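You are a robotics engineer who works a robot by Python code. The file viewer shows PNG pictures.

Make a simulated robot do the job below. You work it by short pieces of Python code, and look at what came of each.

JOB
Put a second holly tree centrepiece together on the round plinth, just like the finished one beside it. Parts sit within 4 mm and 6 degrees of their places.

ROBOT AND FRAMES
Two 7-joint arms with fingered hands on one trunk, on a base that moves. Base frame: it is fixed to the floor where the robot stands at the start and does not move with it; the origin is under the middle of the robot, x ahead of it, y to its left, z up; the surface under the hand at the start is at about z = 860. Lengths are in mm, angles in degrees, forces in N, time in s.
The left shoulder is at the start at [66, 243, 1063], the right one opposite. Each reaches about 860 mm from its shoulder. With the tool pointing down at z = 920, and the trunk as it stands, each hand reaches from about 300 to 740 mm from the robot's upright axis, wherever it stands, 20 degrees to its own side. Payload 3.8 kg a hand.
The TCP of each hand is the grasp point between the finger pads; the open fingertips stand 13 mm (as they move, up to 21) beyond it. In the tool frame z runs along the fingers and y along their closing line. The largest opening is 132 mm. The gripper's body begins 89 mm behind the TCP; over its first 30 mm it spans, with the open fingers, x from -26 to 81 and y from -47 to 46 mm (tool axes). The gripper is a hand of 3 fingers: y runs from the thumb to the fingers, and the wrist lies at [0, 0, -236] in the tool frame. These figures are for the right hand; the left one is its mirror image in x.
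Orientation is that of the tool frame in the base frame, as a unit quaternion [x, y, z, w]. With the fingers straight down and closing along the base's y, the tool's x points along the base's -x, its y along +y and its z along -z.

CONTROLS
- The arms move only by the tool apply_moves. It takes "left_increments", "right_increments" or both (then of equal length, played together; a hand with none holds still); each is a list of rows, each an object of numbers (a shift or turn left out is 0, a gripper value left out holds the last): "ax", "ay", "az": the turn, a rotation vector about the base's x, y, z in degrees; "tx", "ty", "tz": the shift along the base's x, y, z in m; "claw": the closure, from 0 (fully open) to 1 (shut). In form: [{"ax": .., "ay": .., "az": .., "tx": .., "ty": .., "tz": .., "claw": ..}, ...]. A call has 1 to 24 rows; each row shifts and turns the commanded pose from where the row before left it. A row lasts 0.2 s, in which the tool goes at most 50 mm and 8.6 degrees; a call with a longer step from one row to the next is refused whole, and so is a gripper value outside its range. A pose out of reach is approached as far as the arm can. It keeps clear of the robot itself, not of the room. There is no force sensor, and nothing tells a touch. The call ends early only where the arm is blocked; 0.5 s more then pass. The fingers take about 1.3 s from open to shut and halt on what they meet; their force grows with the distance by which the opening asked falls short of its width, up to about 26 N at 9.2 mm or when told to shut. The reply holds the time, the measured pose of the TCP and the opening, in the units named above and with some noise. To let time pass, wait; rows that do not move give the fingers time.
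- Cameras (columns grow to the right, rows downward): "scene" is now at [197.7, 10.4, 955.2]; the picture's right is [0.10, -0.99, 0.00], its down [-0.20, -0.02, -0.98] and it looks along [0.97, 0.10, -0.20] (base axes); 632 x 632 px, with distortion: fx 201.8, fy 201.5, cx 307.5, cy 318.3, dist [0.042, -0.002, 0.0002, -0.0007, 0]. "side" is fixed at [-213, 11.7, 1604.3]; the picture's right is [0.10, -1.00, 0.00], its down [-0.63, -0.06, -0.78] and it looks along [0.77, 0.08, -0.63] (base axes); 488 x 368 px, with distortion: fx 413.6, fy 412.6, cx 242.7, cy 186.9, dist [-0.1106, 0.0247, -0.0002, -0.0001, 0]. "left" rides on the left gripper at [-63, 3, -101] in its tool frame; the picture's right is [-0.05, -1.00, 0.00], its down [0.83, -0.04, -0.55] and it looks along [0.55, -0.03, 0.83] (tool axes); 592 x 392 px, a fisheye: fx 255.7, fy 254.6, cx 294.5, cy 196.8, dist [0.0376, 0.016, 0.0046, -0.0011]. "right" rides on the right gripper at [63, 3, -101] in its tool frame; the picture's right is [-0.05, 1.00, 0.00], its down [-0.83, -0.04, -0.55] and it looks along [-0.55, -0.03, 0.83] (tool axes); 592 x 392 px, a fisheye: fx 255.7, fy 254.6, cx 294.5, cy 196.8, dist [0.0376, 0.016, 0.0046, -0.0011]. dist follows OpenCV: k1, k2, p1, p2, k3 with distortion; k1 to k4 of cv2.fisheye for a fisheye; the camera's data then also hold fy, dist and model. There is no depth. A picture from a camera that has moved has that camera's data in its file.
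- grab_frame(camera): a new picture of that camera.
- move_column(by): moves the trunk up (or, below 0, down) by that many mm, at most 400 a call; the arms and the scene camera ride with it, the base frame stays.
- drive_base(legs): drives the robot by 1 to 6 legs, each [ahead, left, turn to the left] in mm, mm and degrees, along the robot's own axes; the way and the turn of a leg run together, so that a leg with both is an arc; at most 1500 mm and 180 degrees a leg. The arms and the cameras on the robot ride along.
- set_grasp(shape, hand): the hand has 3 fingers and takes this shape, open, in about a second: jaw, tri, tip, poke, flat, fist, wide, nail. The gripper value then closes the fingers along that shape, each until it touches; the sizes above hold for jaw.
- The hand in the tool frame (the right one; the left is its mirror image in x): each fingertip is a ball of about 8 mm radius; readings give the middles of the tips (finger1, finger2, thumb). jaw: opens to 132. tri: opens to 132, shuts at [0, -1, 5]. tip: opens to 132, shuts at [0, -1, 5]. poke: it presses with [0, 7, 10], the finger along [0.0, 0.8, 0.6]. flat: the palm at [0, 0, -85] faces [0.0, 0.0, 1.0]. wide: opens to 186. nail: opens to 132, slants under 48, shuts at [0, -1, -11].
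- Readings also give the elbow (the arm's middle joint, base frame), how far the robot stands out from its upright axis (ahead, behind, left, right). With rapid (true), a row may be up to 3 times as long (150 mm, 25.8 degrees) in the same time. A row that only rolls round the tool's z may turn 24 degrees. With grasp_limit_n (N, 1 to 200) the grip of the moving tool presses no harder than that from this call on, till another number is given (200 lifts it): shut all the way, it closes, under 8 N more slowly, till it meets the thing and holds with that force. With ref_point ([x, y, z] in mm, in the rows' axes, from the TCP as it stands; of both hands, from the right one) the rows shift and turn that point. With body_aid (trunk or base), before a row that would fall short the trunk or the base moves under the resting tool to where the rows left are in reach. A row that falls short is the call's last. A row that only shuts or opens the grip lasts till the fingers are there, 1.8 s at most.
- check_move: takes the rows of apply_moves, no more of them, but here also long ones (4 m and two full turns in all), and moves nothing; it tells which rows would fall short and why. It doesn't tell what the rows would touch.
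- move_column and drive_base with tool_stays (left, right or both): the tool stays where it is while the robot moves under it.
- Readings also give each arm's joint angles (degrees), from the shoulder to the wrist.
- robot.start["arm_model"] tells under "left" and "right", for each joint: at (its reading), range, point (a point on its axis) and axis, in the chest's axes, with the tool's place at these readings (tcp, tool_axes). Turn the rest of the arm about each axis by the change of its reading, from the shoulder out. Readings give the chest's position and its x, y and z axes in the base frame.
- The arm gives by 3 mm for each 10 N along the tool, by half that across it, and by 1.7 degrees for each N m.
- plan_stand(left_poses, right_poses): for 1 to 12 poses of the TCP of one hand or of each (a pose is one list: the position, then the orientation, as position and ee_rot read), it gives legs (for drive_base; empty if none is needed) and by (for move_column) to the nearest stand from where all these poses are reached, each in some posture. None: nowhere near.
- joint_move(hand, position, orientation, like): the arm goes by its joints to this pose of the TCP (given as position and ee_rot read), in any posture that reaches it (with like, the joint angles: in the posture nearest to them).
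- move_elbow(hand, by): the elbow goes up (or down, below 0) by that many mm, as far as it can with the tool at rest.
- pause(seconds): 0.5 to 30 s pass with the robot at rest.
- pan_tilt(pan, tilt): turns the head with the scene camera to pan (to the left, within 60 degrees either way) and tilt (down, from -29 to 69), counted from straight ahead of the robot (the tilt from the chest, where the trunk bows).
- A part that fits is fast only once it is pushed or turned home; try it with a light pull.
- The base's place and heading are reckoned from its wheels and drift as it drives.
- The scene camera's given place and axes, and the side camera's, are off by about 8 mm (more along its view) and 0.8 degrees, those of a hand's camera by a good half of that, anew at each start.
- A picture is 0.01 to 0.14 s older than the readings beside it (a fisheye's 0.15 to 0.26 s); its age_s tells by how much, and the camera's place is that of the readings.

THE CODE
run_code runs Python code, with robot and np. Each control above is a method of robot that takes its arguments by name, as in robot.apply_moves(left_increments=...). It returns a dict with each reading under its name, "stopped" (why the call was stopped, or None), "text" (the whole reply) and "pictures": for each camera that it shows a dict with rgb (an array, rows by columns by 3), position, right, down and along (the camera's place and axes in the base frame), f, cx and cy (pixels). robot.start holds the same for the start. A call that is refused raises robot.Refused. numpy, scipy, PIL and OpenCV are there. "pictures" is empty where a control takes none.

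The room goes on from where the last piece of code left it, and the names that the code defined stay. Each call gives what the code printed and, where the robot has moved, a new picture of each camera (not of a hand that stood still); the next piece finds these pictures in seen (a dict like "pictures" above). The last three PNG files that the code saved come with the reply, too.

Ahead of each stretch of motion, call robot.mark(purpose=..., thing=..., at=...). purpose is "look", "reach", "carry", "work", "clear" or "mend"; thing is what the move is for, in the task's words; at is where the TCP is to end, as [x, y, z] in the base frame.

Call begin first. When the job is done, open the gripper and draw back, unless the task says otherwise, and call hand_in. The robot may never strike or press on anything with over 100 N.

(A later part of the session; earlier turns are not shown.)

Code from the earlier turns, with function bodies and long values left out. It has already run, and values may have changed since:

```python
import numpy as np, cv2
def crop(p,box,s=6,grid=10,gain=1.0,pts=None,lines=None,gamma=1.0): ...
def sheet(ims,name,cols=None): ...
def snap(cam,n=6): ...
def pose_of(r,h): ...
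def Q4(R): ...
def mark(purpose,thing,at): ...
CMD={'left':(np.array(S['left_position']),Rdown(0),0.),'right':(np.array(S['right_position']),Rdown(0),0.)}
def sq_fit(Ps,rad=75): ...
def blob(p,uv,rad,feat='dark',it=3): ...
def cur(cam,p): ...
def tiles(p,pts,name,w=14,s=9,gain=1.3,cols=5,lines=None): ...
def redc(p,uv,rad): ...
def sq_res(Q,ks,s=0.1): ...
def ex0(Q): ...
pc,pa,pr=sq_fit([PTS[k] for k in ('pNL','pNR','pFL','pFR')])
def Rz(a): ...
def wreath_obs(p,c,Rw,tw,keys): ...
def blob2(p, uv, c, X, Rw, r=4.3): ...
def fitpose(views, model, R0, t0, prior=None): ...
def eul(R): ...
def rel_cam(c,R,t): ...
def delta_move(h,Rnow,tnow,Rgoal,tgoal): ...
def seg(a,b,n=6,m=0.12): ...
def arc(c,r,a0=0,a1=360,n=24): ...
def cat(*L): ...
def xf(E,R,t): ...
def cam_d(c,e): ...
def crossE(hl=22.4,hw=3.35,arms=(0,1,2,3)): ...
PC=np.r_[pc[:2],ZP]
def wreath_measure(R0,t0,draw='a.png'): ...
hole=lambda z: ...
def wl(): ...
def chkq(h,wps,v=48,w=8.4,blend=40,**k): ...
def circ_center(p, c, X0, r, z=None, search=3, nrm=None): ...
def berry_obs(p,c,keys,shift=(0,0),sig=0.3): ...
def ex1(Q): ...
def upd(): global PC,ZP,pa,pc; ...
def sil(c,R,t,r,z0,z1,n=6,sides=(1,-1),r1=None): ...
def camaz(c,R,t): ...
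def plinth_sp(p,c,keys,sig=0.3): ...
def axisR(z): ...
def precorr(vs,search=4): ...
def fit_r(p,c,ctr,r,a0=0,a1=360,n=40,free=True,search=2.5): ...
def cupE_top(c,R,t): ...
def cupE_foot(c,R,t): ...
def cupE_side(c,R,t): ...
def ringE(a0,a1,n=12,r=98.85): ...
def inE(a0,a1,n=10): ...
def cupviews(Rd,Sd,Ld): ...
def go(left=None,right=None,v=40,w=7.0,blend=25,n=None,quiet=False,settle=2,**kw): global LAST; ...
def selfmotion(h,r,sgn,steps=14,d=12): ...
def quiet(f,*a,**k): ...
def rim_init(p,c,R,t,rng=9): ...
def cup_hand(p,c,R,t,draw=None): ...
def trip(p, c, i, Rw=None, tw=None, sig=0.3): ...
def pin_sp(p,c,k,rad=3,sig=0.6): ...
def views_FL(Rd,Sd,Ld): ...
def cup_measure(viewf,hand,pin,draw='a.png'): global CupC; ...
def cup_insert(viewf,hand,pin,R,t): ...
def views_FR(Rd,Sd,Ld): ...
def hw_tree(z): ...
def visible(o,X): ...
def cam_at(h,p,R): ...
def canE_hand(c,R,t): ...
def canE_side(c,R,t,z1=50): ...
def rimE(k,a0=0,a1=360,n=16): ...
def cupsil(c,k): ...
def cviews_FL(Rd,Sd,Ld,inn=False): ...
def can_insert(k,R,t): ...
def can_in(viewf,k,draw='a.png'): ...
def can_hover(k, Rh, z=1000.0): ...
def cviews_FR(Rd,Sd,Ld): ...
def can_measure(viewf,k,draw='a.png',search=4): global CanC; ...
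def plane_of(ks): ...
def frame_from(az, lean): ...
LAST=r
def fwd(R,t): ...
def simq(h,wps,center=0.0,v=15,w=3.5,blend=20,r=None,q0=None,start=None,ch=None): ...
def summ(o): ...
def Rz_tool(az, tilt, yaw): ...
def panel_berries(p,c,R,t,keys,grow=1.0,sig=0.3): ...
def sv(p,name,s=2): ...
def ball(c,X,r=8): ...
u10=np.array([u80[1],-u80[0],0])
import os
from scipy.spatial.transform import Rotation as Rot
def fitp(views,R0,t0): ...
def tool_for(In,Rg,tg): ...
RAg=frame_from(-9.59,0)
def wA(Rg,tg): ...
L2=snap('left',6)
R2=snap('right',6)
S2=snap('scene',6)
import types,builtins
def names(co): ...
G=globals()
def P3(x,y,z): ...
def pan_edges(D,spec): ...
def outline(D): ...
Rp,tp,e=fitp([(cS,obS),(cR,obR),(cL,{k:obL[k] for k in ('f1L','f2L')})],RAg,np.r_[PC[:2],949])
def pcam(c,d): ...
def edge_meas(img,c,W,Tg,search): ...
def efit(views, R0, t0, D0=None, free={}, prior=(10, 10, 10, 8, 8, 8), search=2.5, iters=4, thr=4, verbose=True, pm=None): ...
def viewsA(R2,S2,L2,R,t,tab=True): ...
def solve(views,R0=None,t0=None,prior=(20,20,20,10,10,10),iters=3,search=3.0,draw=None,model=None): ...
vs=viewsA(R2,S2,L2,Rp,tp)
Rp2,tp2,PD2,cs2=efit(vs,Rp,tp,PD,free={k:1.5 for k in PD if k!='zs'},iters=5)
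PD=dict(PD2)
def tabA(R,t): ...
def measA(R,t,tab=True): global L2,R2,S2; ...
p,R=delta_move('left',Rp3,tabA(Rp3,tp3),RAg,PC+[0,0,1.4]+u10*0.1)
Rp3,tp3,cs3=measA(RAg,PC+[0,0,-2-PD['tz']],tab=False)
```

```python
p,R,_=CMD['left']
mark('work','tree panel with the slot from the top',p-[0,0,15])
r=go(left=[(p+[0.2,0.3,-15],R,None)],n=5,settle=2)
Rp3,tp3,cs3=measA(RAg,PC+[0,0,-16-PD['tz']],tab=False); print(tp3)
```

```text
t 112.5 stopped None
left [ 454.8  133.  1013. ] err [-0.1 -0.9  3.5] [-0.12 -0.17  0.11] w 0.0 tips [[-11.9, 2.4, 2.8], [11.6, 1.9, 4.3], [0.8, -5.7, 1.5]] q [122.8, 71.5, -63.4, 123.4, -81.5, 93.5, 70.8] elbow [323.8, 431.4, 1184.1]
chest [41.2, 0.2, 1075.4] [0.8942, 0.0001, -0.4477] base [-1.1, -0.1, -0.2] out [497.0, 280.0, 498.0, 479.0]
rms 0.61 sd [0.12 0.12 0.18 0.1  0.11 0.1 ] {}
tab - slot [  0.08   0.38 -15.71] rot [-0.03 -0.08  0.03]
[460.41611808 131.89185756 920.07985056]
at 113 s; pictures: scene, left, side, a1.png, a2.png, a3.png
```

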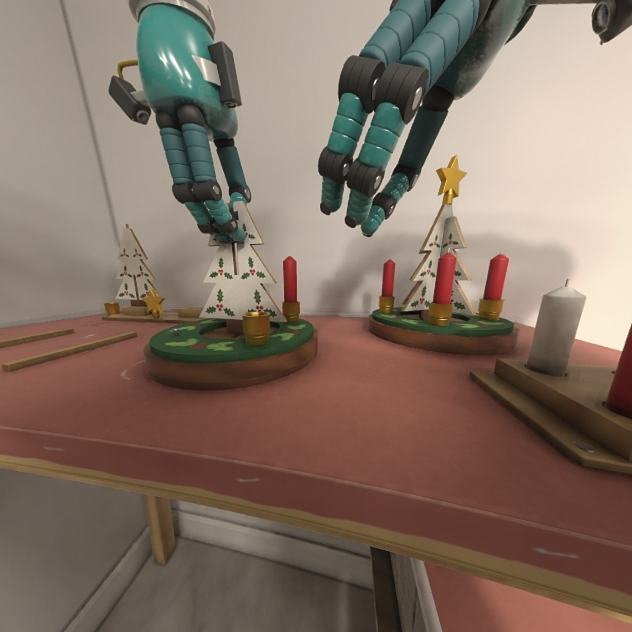

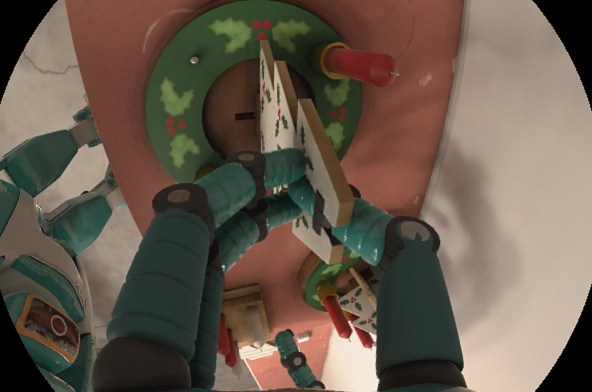

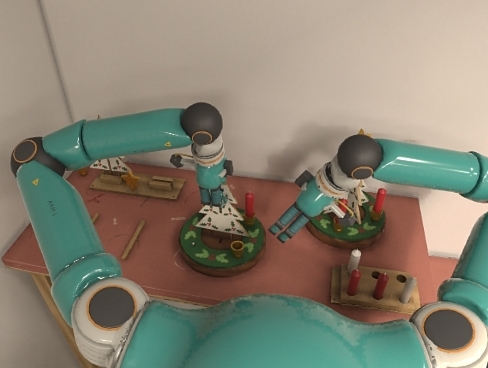

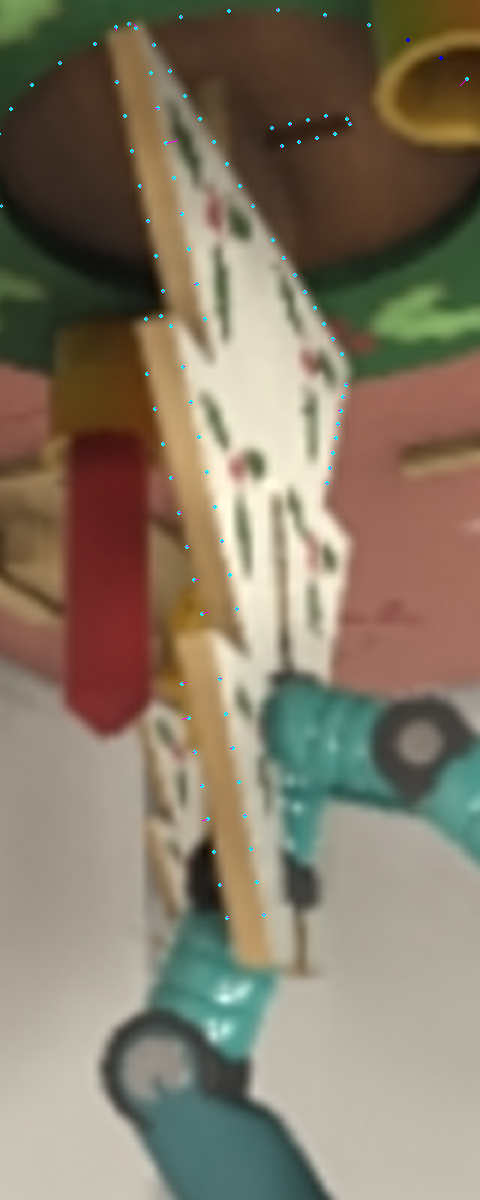

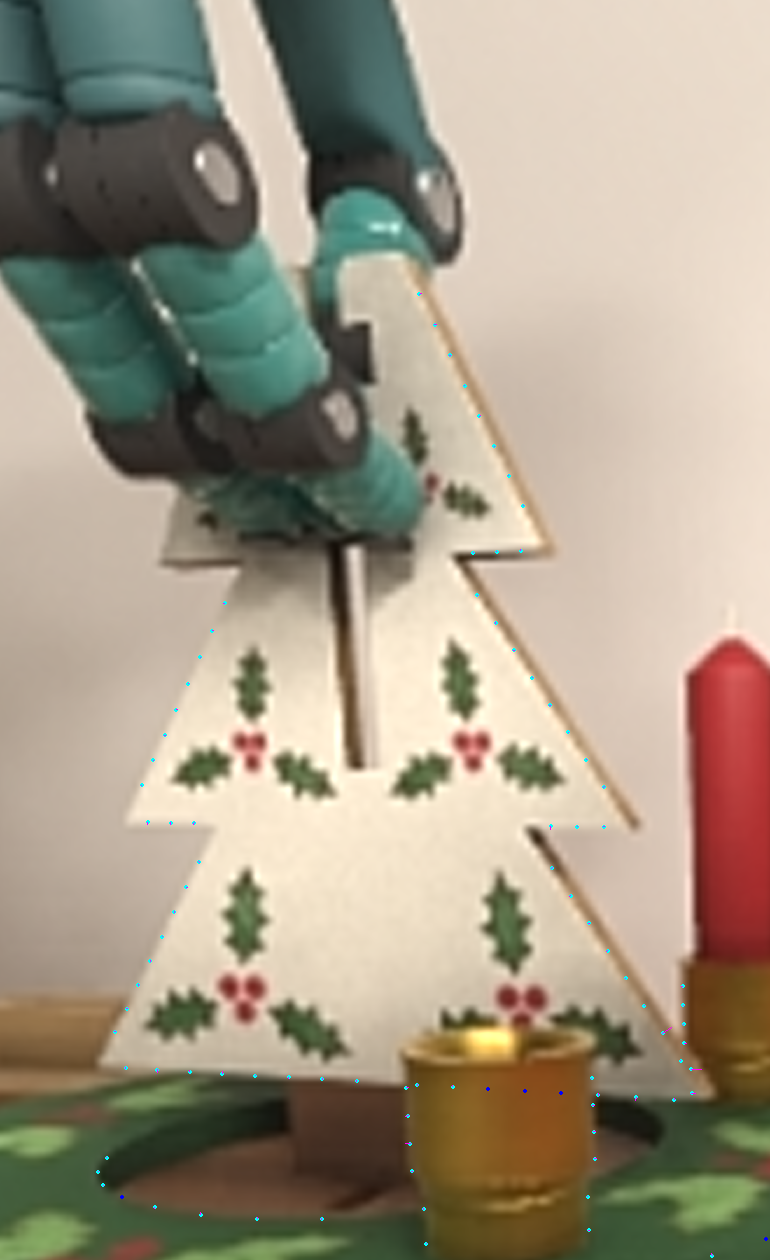

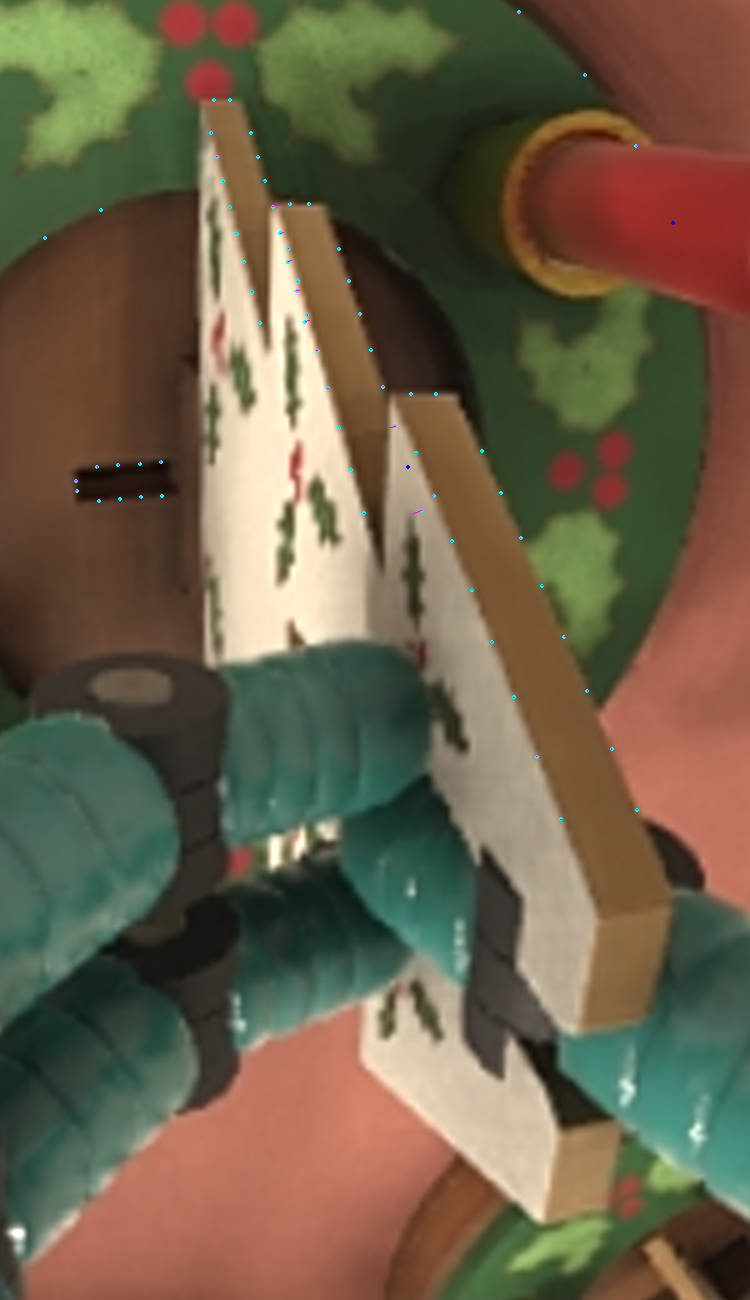

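```python
p,R,_=CMD['left']
mark('clear','tree panel with the slot from the top',p+[0,0,90])
Lq,Rq,Sq=L2,R2,S2
r=go(left=[(p+[0,0,1.0],R,0.96)],n=1,settle=3)
Rp3,tp3,cs3=measA(RAg,PC+[0,0,-16-PD['tz']],tab=False); print(tp3)
sheet([crop(Lq,(230,20,390,280),s=3,grid=0,gain=1.3),crop(L2,(230,20,390,280),s=3,grid=0,gain=1.3),crop(Rq,(255,130,355,330),s=4,grid=0,gain=1.3),crop(R2,(255,130,355,330),s=4,grid=0,gain=1.3)],'b.png',4)
os.remove('a1.png'); os.remove('a2.png'); os.remove('a3.png')
```

```text
t 113.9 stopped None
left [ 453.4  133.8 1011.9] err [-1.5 -0.1  1.4] [-0.11 -0.01  0.11] w 4.2 tips [[-11.6, 5.3, 3.1], [11.9, 5.0, 4.3], [-0.8, -8.5, 1.9]] q [122.7, 71.4, -63.5, 123.2, -81.4, 93.6, 70.6] elbow [324.2, 431.6, 1181.2]
chest [41.3, 0.3, 1075.4] [0.8941, 0.0, -0.4479] base [-1.1, -0.1, -0.2] out [500.0, 280.0, 497.0, 479.0]
rms 0.65 sd [0.12 0.12 0.18 0.1  0.11 0.1 ] {}
tab - slot [ -0.06   0.43 -15.65] rot [-0.01  1.09 -0.12]
[461.33418427 131.75658568 920.12491306]
at 114 s; pictures: scene, left, side, b.png
```

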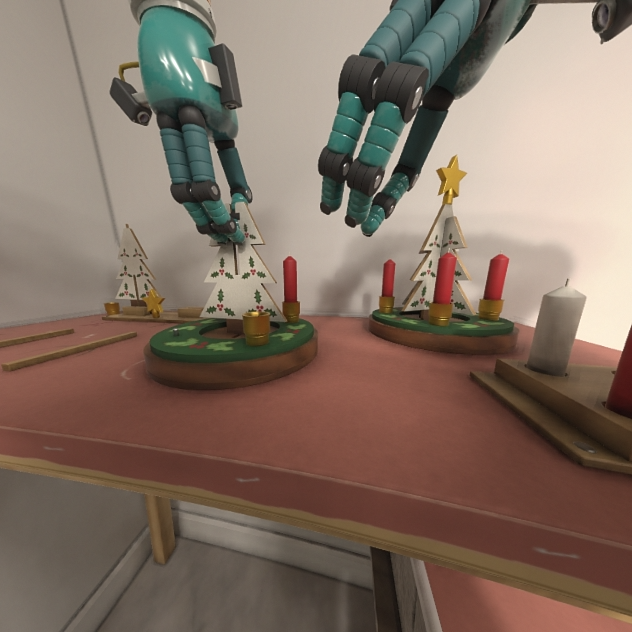

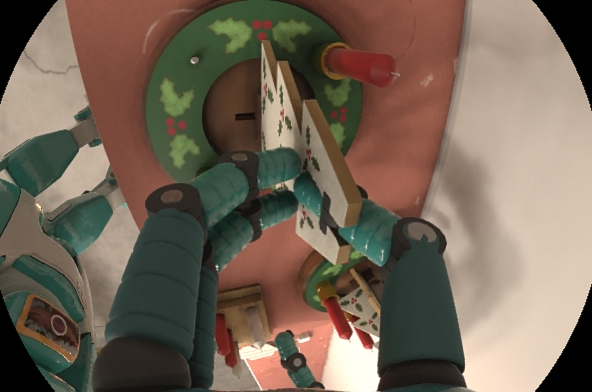

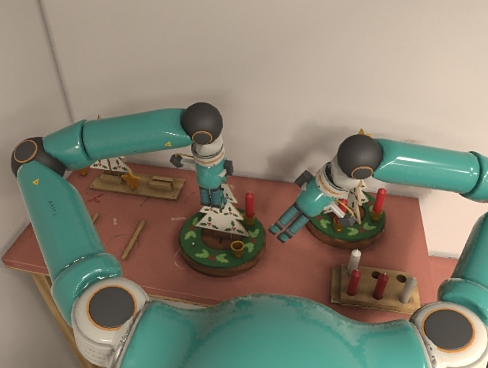

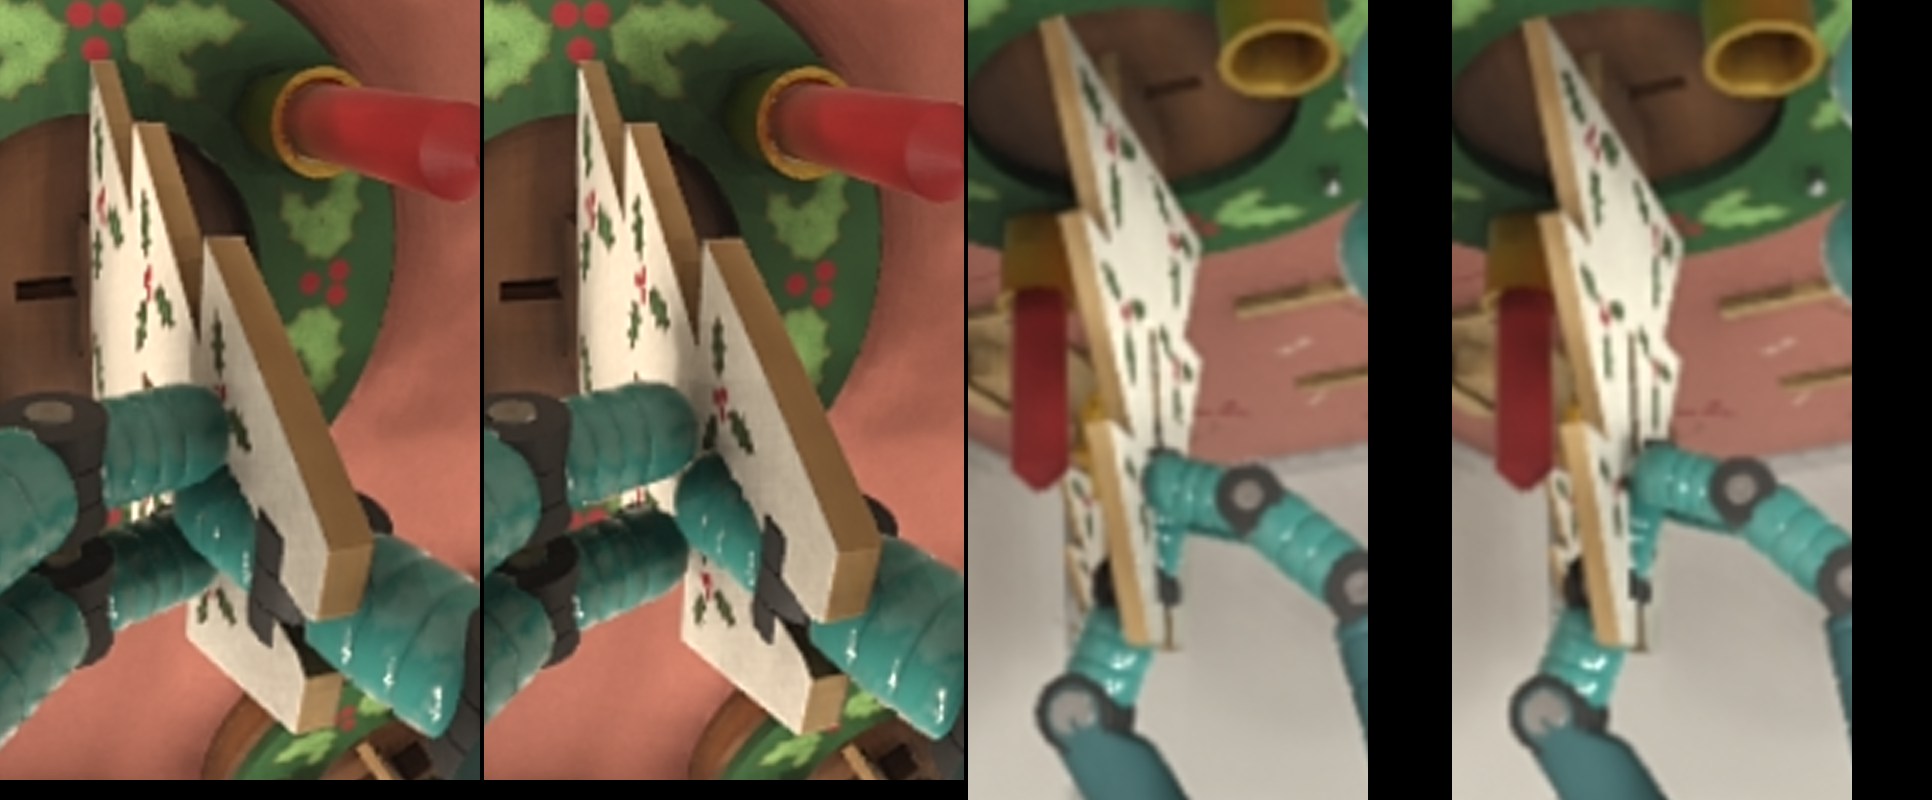

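```python
p,R,_=CMD['left']
Lq,Rq,Sq=L2,R2,S2
r=go(left=[(p,R,0.89)],n=2,settle=2)
Rp3,tp3,cs3=measA(Rp3,tp3,tab=False); print(tp3)
def shift(pa_,pb_,box):
    a=pa_['rgb'].mean(2)[box[1]:box[3],box[0]:box[2]].astype(np.float32); b=pb_['rgb'].mean(2)[box[1]:box[3],box[0]:box[2]].astype(np.float32)
    w=np.eye(2,3,dtype=np.float32); cv2.findTransformECC(a,b,w,cv2.MOTION_TRANSLATION,(3,50,1e-5),None,1); return w[:,2].round(2)
import cv2
print('plinth',shift(Sq,S2,(145,335,320,390)),'table',shift(Sq,S2,(370,300,520,355)),'candle',shift(Sq,S2,(280,250,305,300)))
sheet([crop(Lq,(230,20,390,280),s=3,grid=0,gain=1.3),crop(L2,(230,20,390,280),s=3,grid=0,gain=1.3),crop(Rq,(255,130,355,330),s=4,grid=0,gain=1.3),crop(R2,(255,130,355,330),s=4,grid=0,gain=1.3)],'b.png',4)
os.remove('a1.png'); os.remove('a2.png'); os.remove('a3.png')
```

```text
t 115.4 stopped None
left [ 452.4  134.3 1011.8] err [-2.5  0.4  1.3] [ 0.19  0.39 -0.  ] w 17.9 tips [[-12.4, 14.6, 4.6], [12.6, 14.8, 5.0], [-0.4, -17.4, 3.6]] q [122.6, 71.4, -63.6, 123.3, -81.2, 93.7, 70.7] elbow [324.2, 431.6, 1181.2]
chest [40.5, 0.1, 1075.0] [0.8942, 0.0, -0.4476] base [-1.1, -0.1, -0.2] out [503.0, 280.0, 497.0, 478.0]
rms 0.98 sd [0.14 0.13 0.21 0.11 0.12 0.12] {}
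tab - slot [  1.85   0.13 -15.81] rot [ 0.41  0.31 -0.2 ]
[462.40045786 130.88865486 919.9758835 ]
plinth [ 0.31 -0.06] table [-0.02  0.07] candle [0.21 0.13]
at 115 s; pictures: scene, left, side, b.png
```

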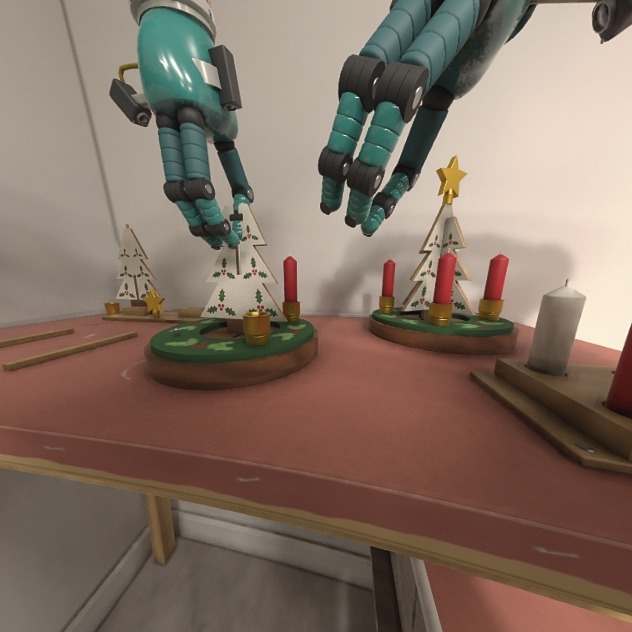

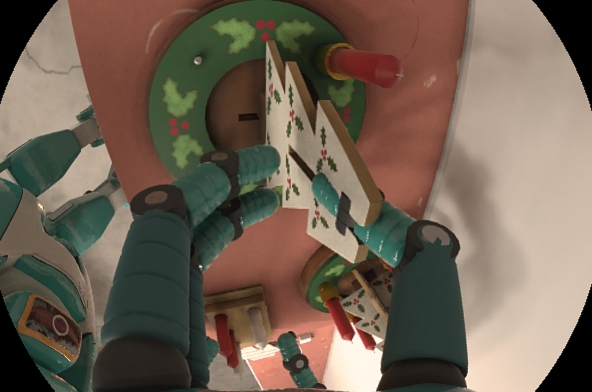

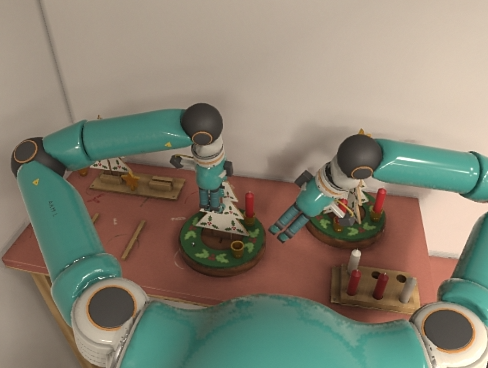

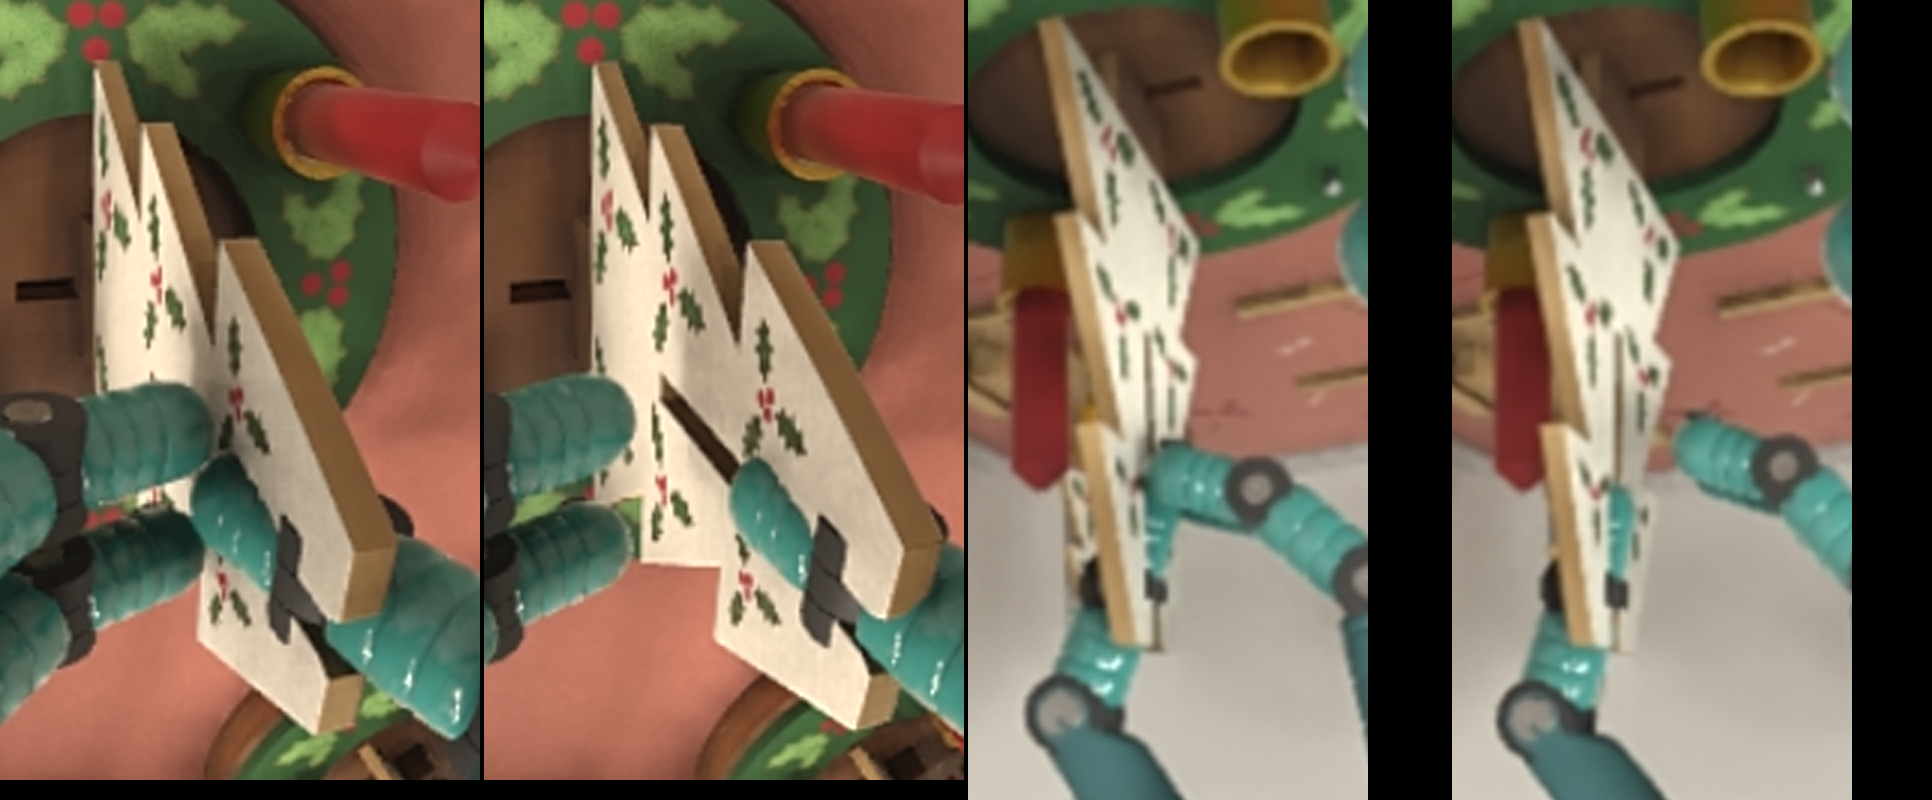

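```python
def guessA(lean):
    R=frame_from(-9.59,lean); return R,PC+[0,0,-8]-R@[0,0,PD['tz']+7.7]
vs=viewsA(R2,S2,L2,*guessA(3.5),tab=False)
Rp3,tp3,_,cs3=efit(vs,*guessA(3.5),PD,iters=5,search=3)
print('tab - slot',(Rz(pa).T@(tabA(Rp3,tp3)-PC)).round(2),'rot',(Rz(pa).T@np.degrees(Rot.from_matrix(Rp3@RAg.T).as_rotvec())).round(2))
for nm,b in (('wreath near',(230,105,360,135)),('cupNR',(315,112,350,158)),('candleFR',(220,200,245,235)),('rails',(318,195,375,235)),('finished',(0,10,120,120))):
    print(nm,shift(Rq,R2,b))
crop(L2,(290,150,420,280),s=8,grid=0,gain=1.5).save('a3.png')
crop(R2,(255,225,335,330),s=10,grid=0,gain=1.4).save('a1.png')
crop(S2,(205,180,275,280),s=10,grid=0,gain=1.2).save('a2.png')
```

```text
rms 0.63 sd [0.12 0.12 0.18 0.1  0.11 0.11] {}
tab - slot [ -0.56   0.28 -15.59] rot [ 0.02  3.1  -0.14]
wreath near [-0.37 -0.04]
cupNR [-0.42 -0.01]
candleFR [-0.16  0.03]
rails [ 0.   -0.09]
finished [-0.11 -0.04]
at 115 s; pictures: a3.png, a1.png, a2.png
```

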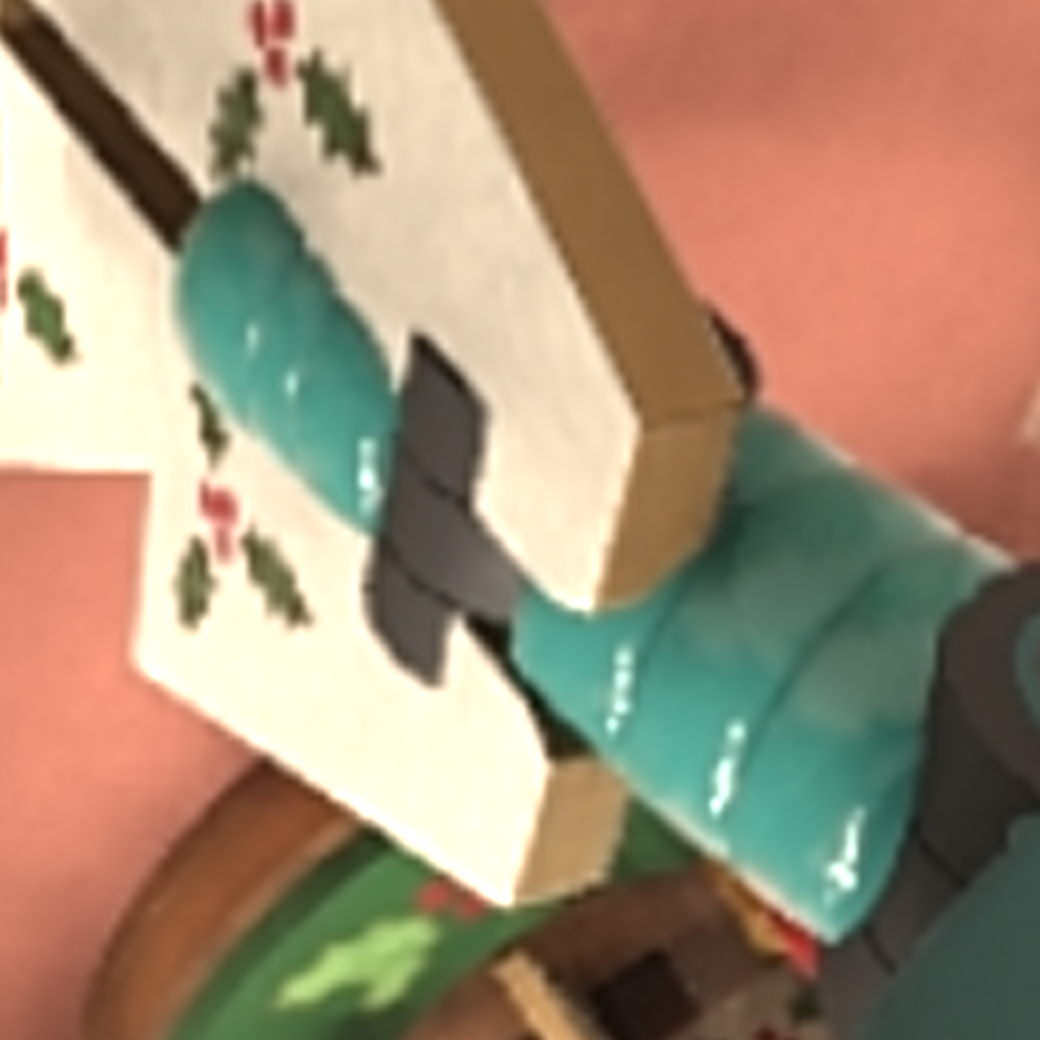

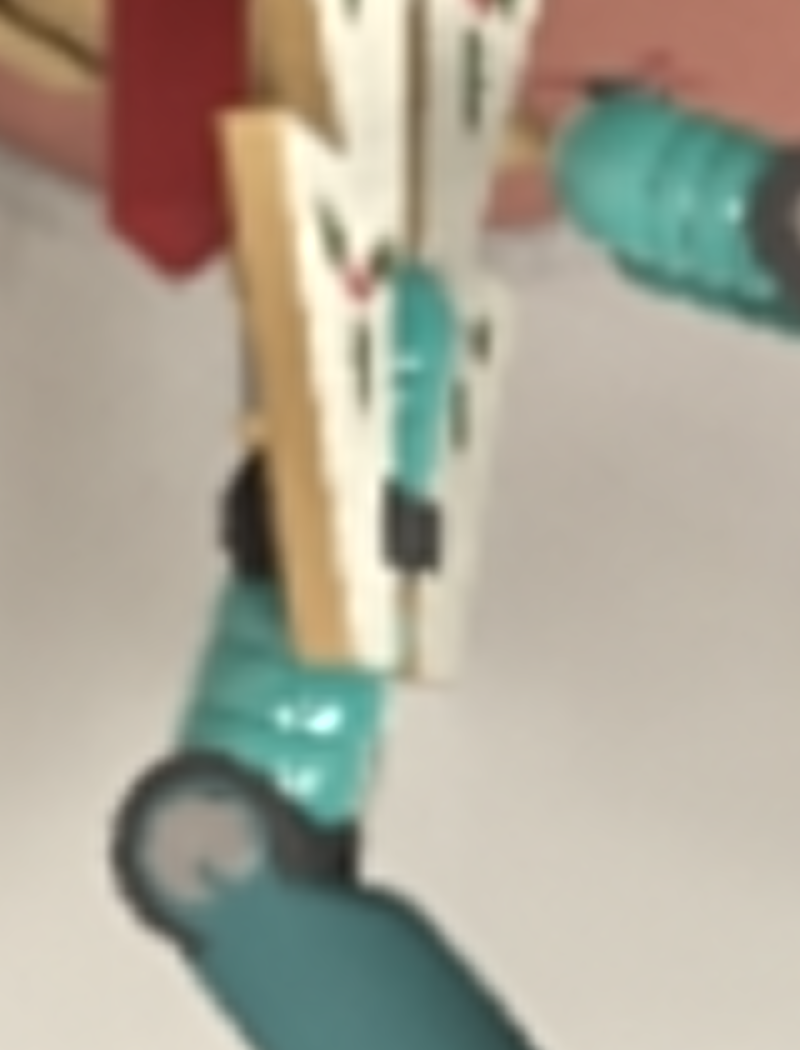

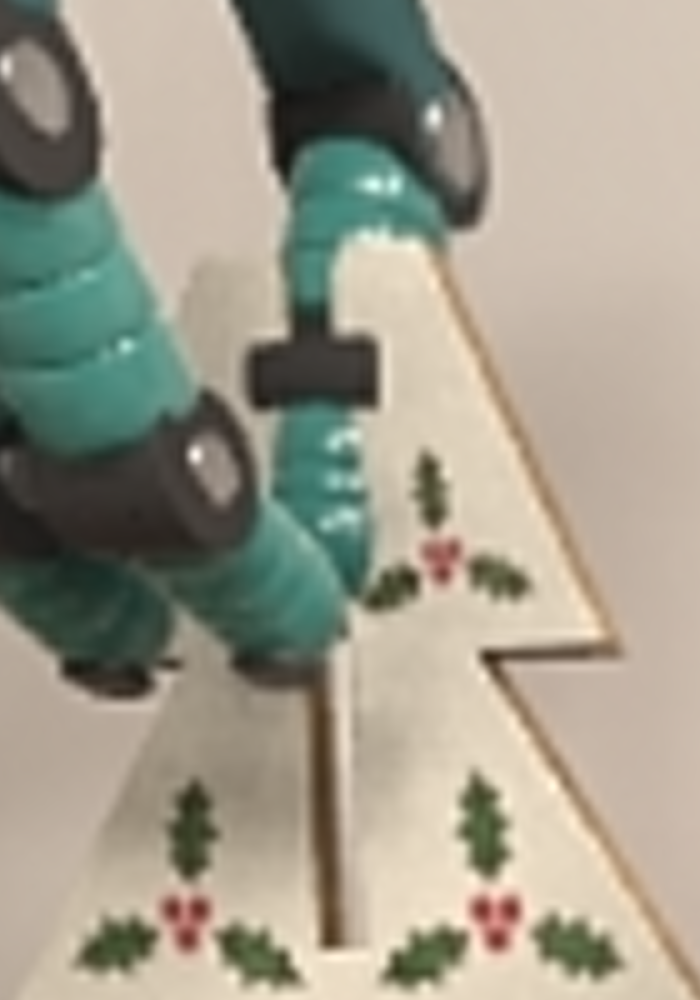

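```python
p,R,_=CMD['left']
mark('mend','tree panel with the slot from the top',p+u10*5+[0,0,-22])
def look_thumb(lean):
    global L2,R2,S2,Lq,Rq,Sq,Rp3,tp3,cs3
    Lq,Rq,Sq=L2,R2,S2
    L2=snap('left',6); R2=snap('right',6); S2=snap('scene',6)
    best=None
    vs=viewsA(R2,S2,L2,*guessA(lean),tab=False)
    for v in vs: v['box']=None
    Rp3,tp3,_,cs3=efit(vs,*guessA(lean),PD,iters=5,search=4)
    print('tab - slot',(Rz(pa).T@(tabA(Rp3,tp3)-PC)).round(2),'rot',(Rz(pa).T@np.degrees(Rot.from_matrix(Rp3@RAg.T).as_rotvec())).round(2))
    p_,R_=pose_of(LAST,'left'); print('thumb in panel',((R_@LAST['left_fingertips'][2]+p_-tp3)@Rp3).round(1))
    print([(nm,shift(Rq,R2,b)) for nm,b in (('wreath near',(230,105,360,135)),('rails',(318,195,375,235)))])
    sheet([crop(Lq,(260,80,420,290),s=3,grid=0,gain=1.3),crop(L2,(260,80,420,290),s=3,grid=0,gain=1.3),crop(Rq,(255,210,335,330),s=6,grid=0,gain=1.3),crop(R2,(255,210,335,330),s=6,grid=0,gain=1.3)],'b.png',4)
p_,R_=pose_of(LAST,'left'); print('thumb in panel',((R_@LAST['left_fingertips'][2]+p_-tp3)@Rp3).round(1))
r=go(left=[(p+u10*1.2+[0,0,-9],R,None)],n=4,settle=2)
look_thumb(3.1)
```

```text
thumb in panel [-1.3  2.1 93.4]
t 117.1 stopped None
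left [ 455.1  133.6 1007.2] err [-1.  -0.1  5.7] [-0.15 -0.49  0.11] w 17.2 tips [[-12.4, 14.6, 4.6], [12.6, 14.8, 5.0], [-0.7, -19.3, 4.6]] q [122.0, 71.6, -63.6, 124.1, -82.6, 93.0, 71.1] elbow [326.8, 433.4, 1179.0]
chest [40.1, -0.1, 1075.0] [0.8945, 0.0, -0.4471] base [-1.1, -0.1, -0.2] out [503.0, 280.0, 499.0, 479.0]
rms 0.65 sd [0.12 0.12 0.18 0.1  0.11 0.11] {}
tab - slot [ -0.65   0.44 -15.58] rot [ 0.03  3.23 -0.1 ]
thumb in panel [-1.2  7.  89. ]
[('wreath near', array([-0.51,  0.24], dtype=float32)), ('rails', array([0.04, 0.01], dtype=float32))]
at 117 s; pictures: scene, left, side, b.png
```

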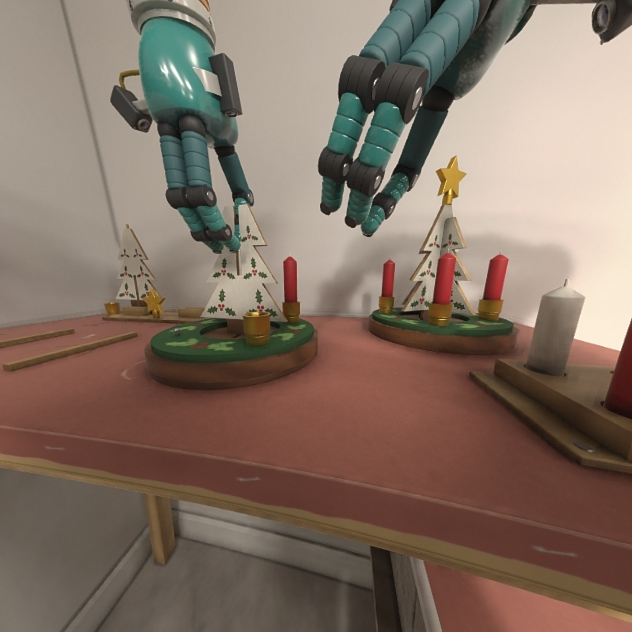

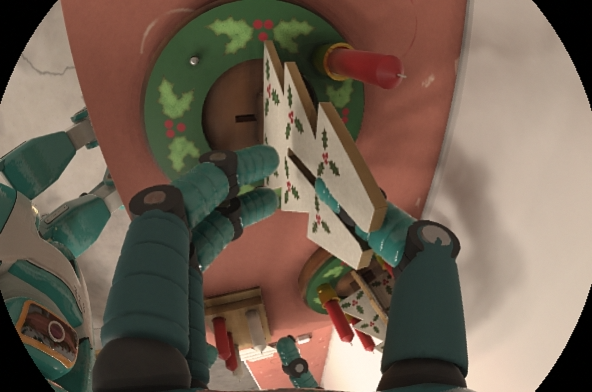

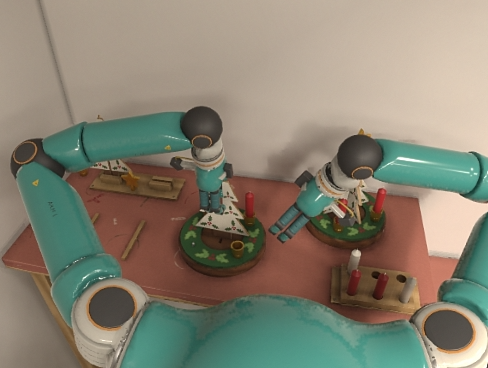

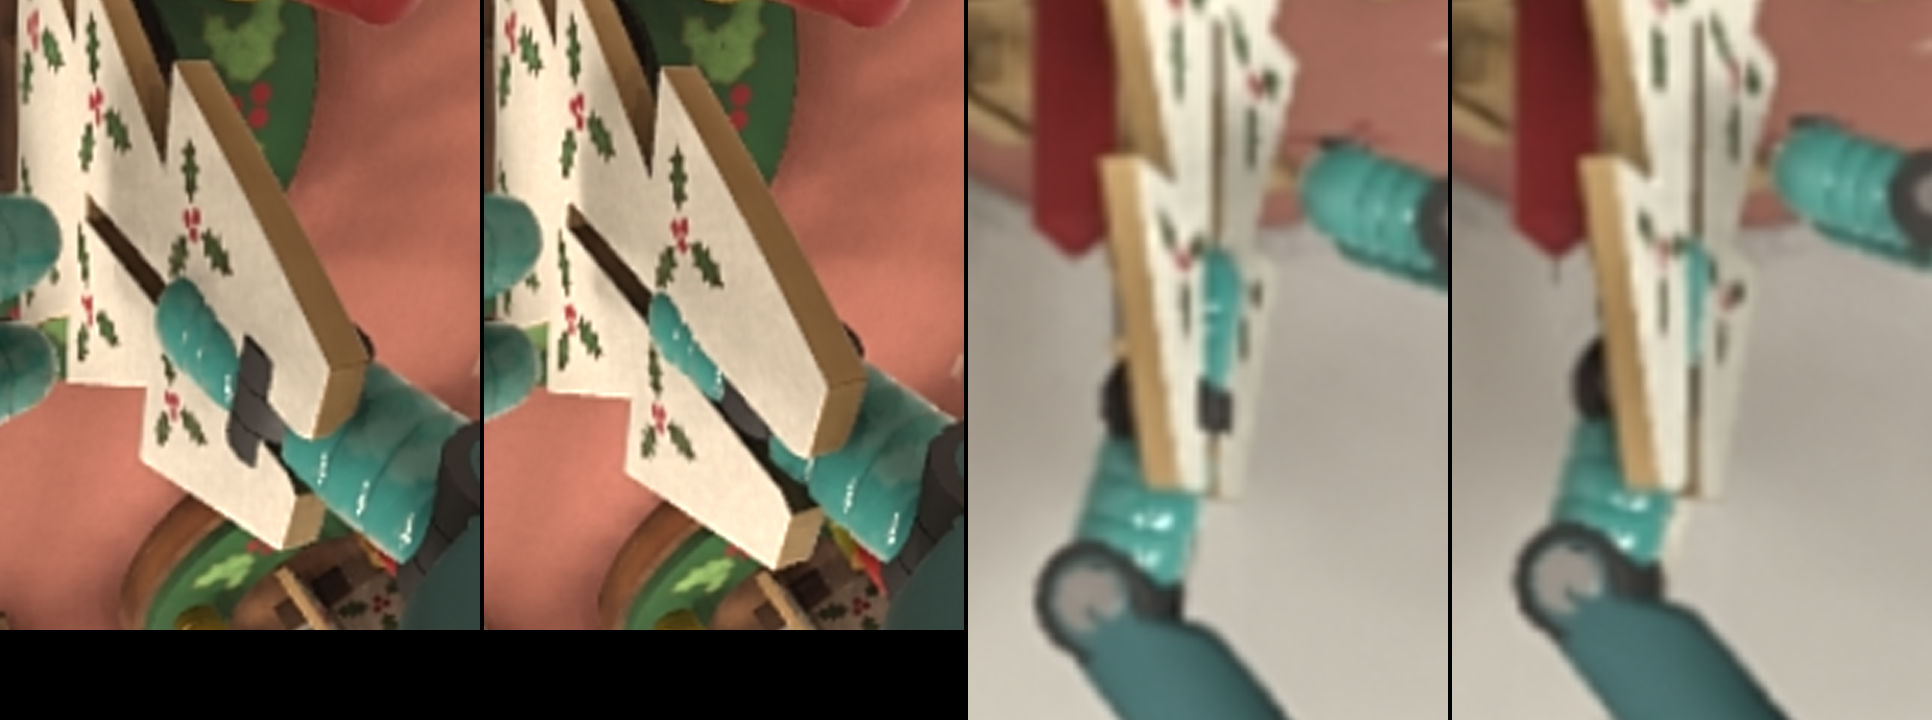

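```python
p,R,_=CMD['left']
r=go(left=[(p+u10*2.5+[0,0,-4.5],R,None)],n=3,settle=2)
look_thumb(3.1)
```

```text
t 118.2 stopped None
left [458.8 131.9 998.1] err [ 0.2 -1.3  1.1] [-0.02  0.24  0.21] w 15.5 tips [[-12.4, 14.6, 4.6], [12.6, 14.8, 5.0], [-0.6, -16.8, 4.4]] q [121.1, 71.1, -64.3, 123.8, -83.4, 92.4, 70.9] elbow [325.6, 432.9, 1173.4]
chest [41.1, 0.8, 1073.8] [0.894, 0.0, -0.4481] base [-1.1, -0.1, -0.2] out [507.0, 280.0, 497.0, 478.0]
rms 0.92 sd [0.15 0.16 0.23 0.13 0.13 0.13] {}
tab - slot [ -2.46   1.58 -15.78] rot [-0.98  2.   -0.09]
thumb in panel [ 3.3 13.7 79.2]
[('wreath near', array([ 0.81, -0.21], dtype=float32)), ('rails', array([ 0.55, -0.21], dtype=float32))]
at 118 s; pictures: scene, left, side, b.png
```

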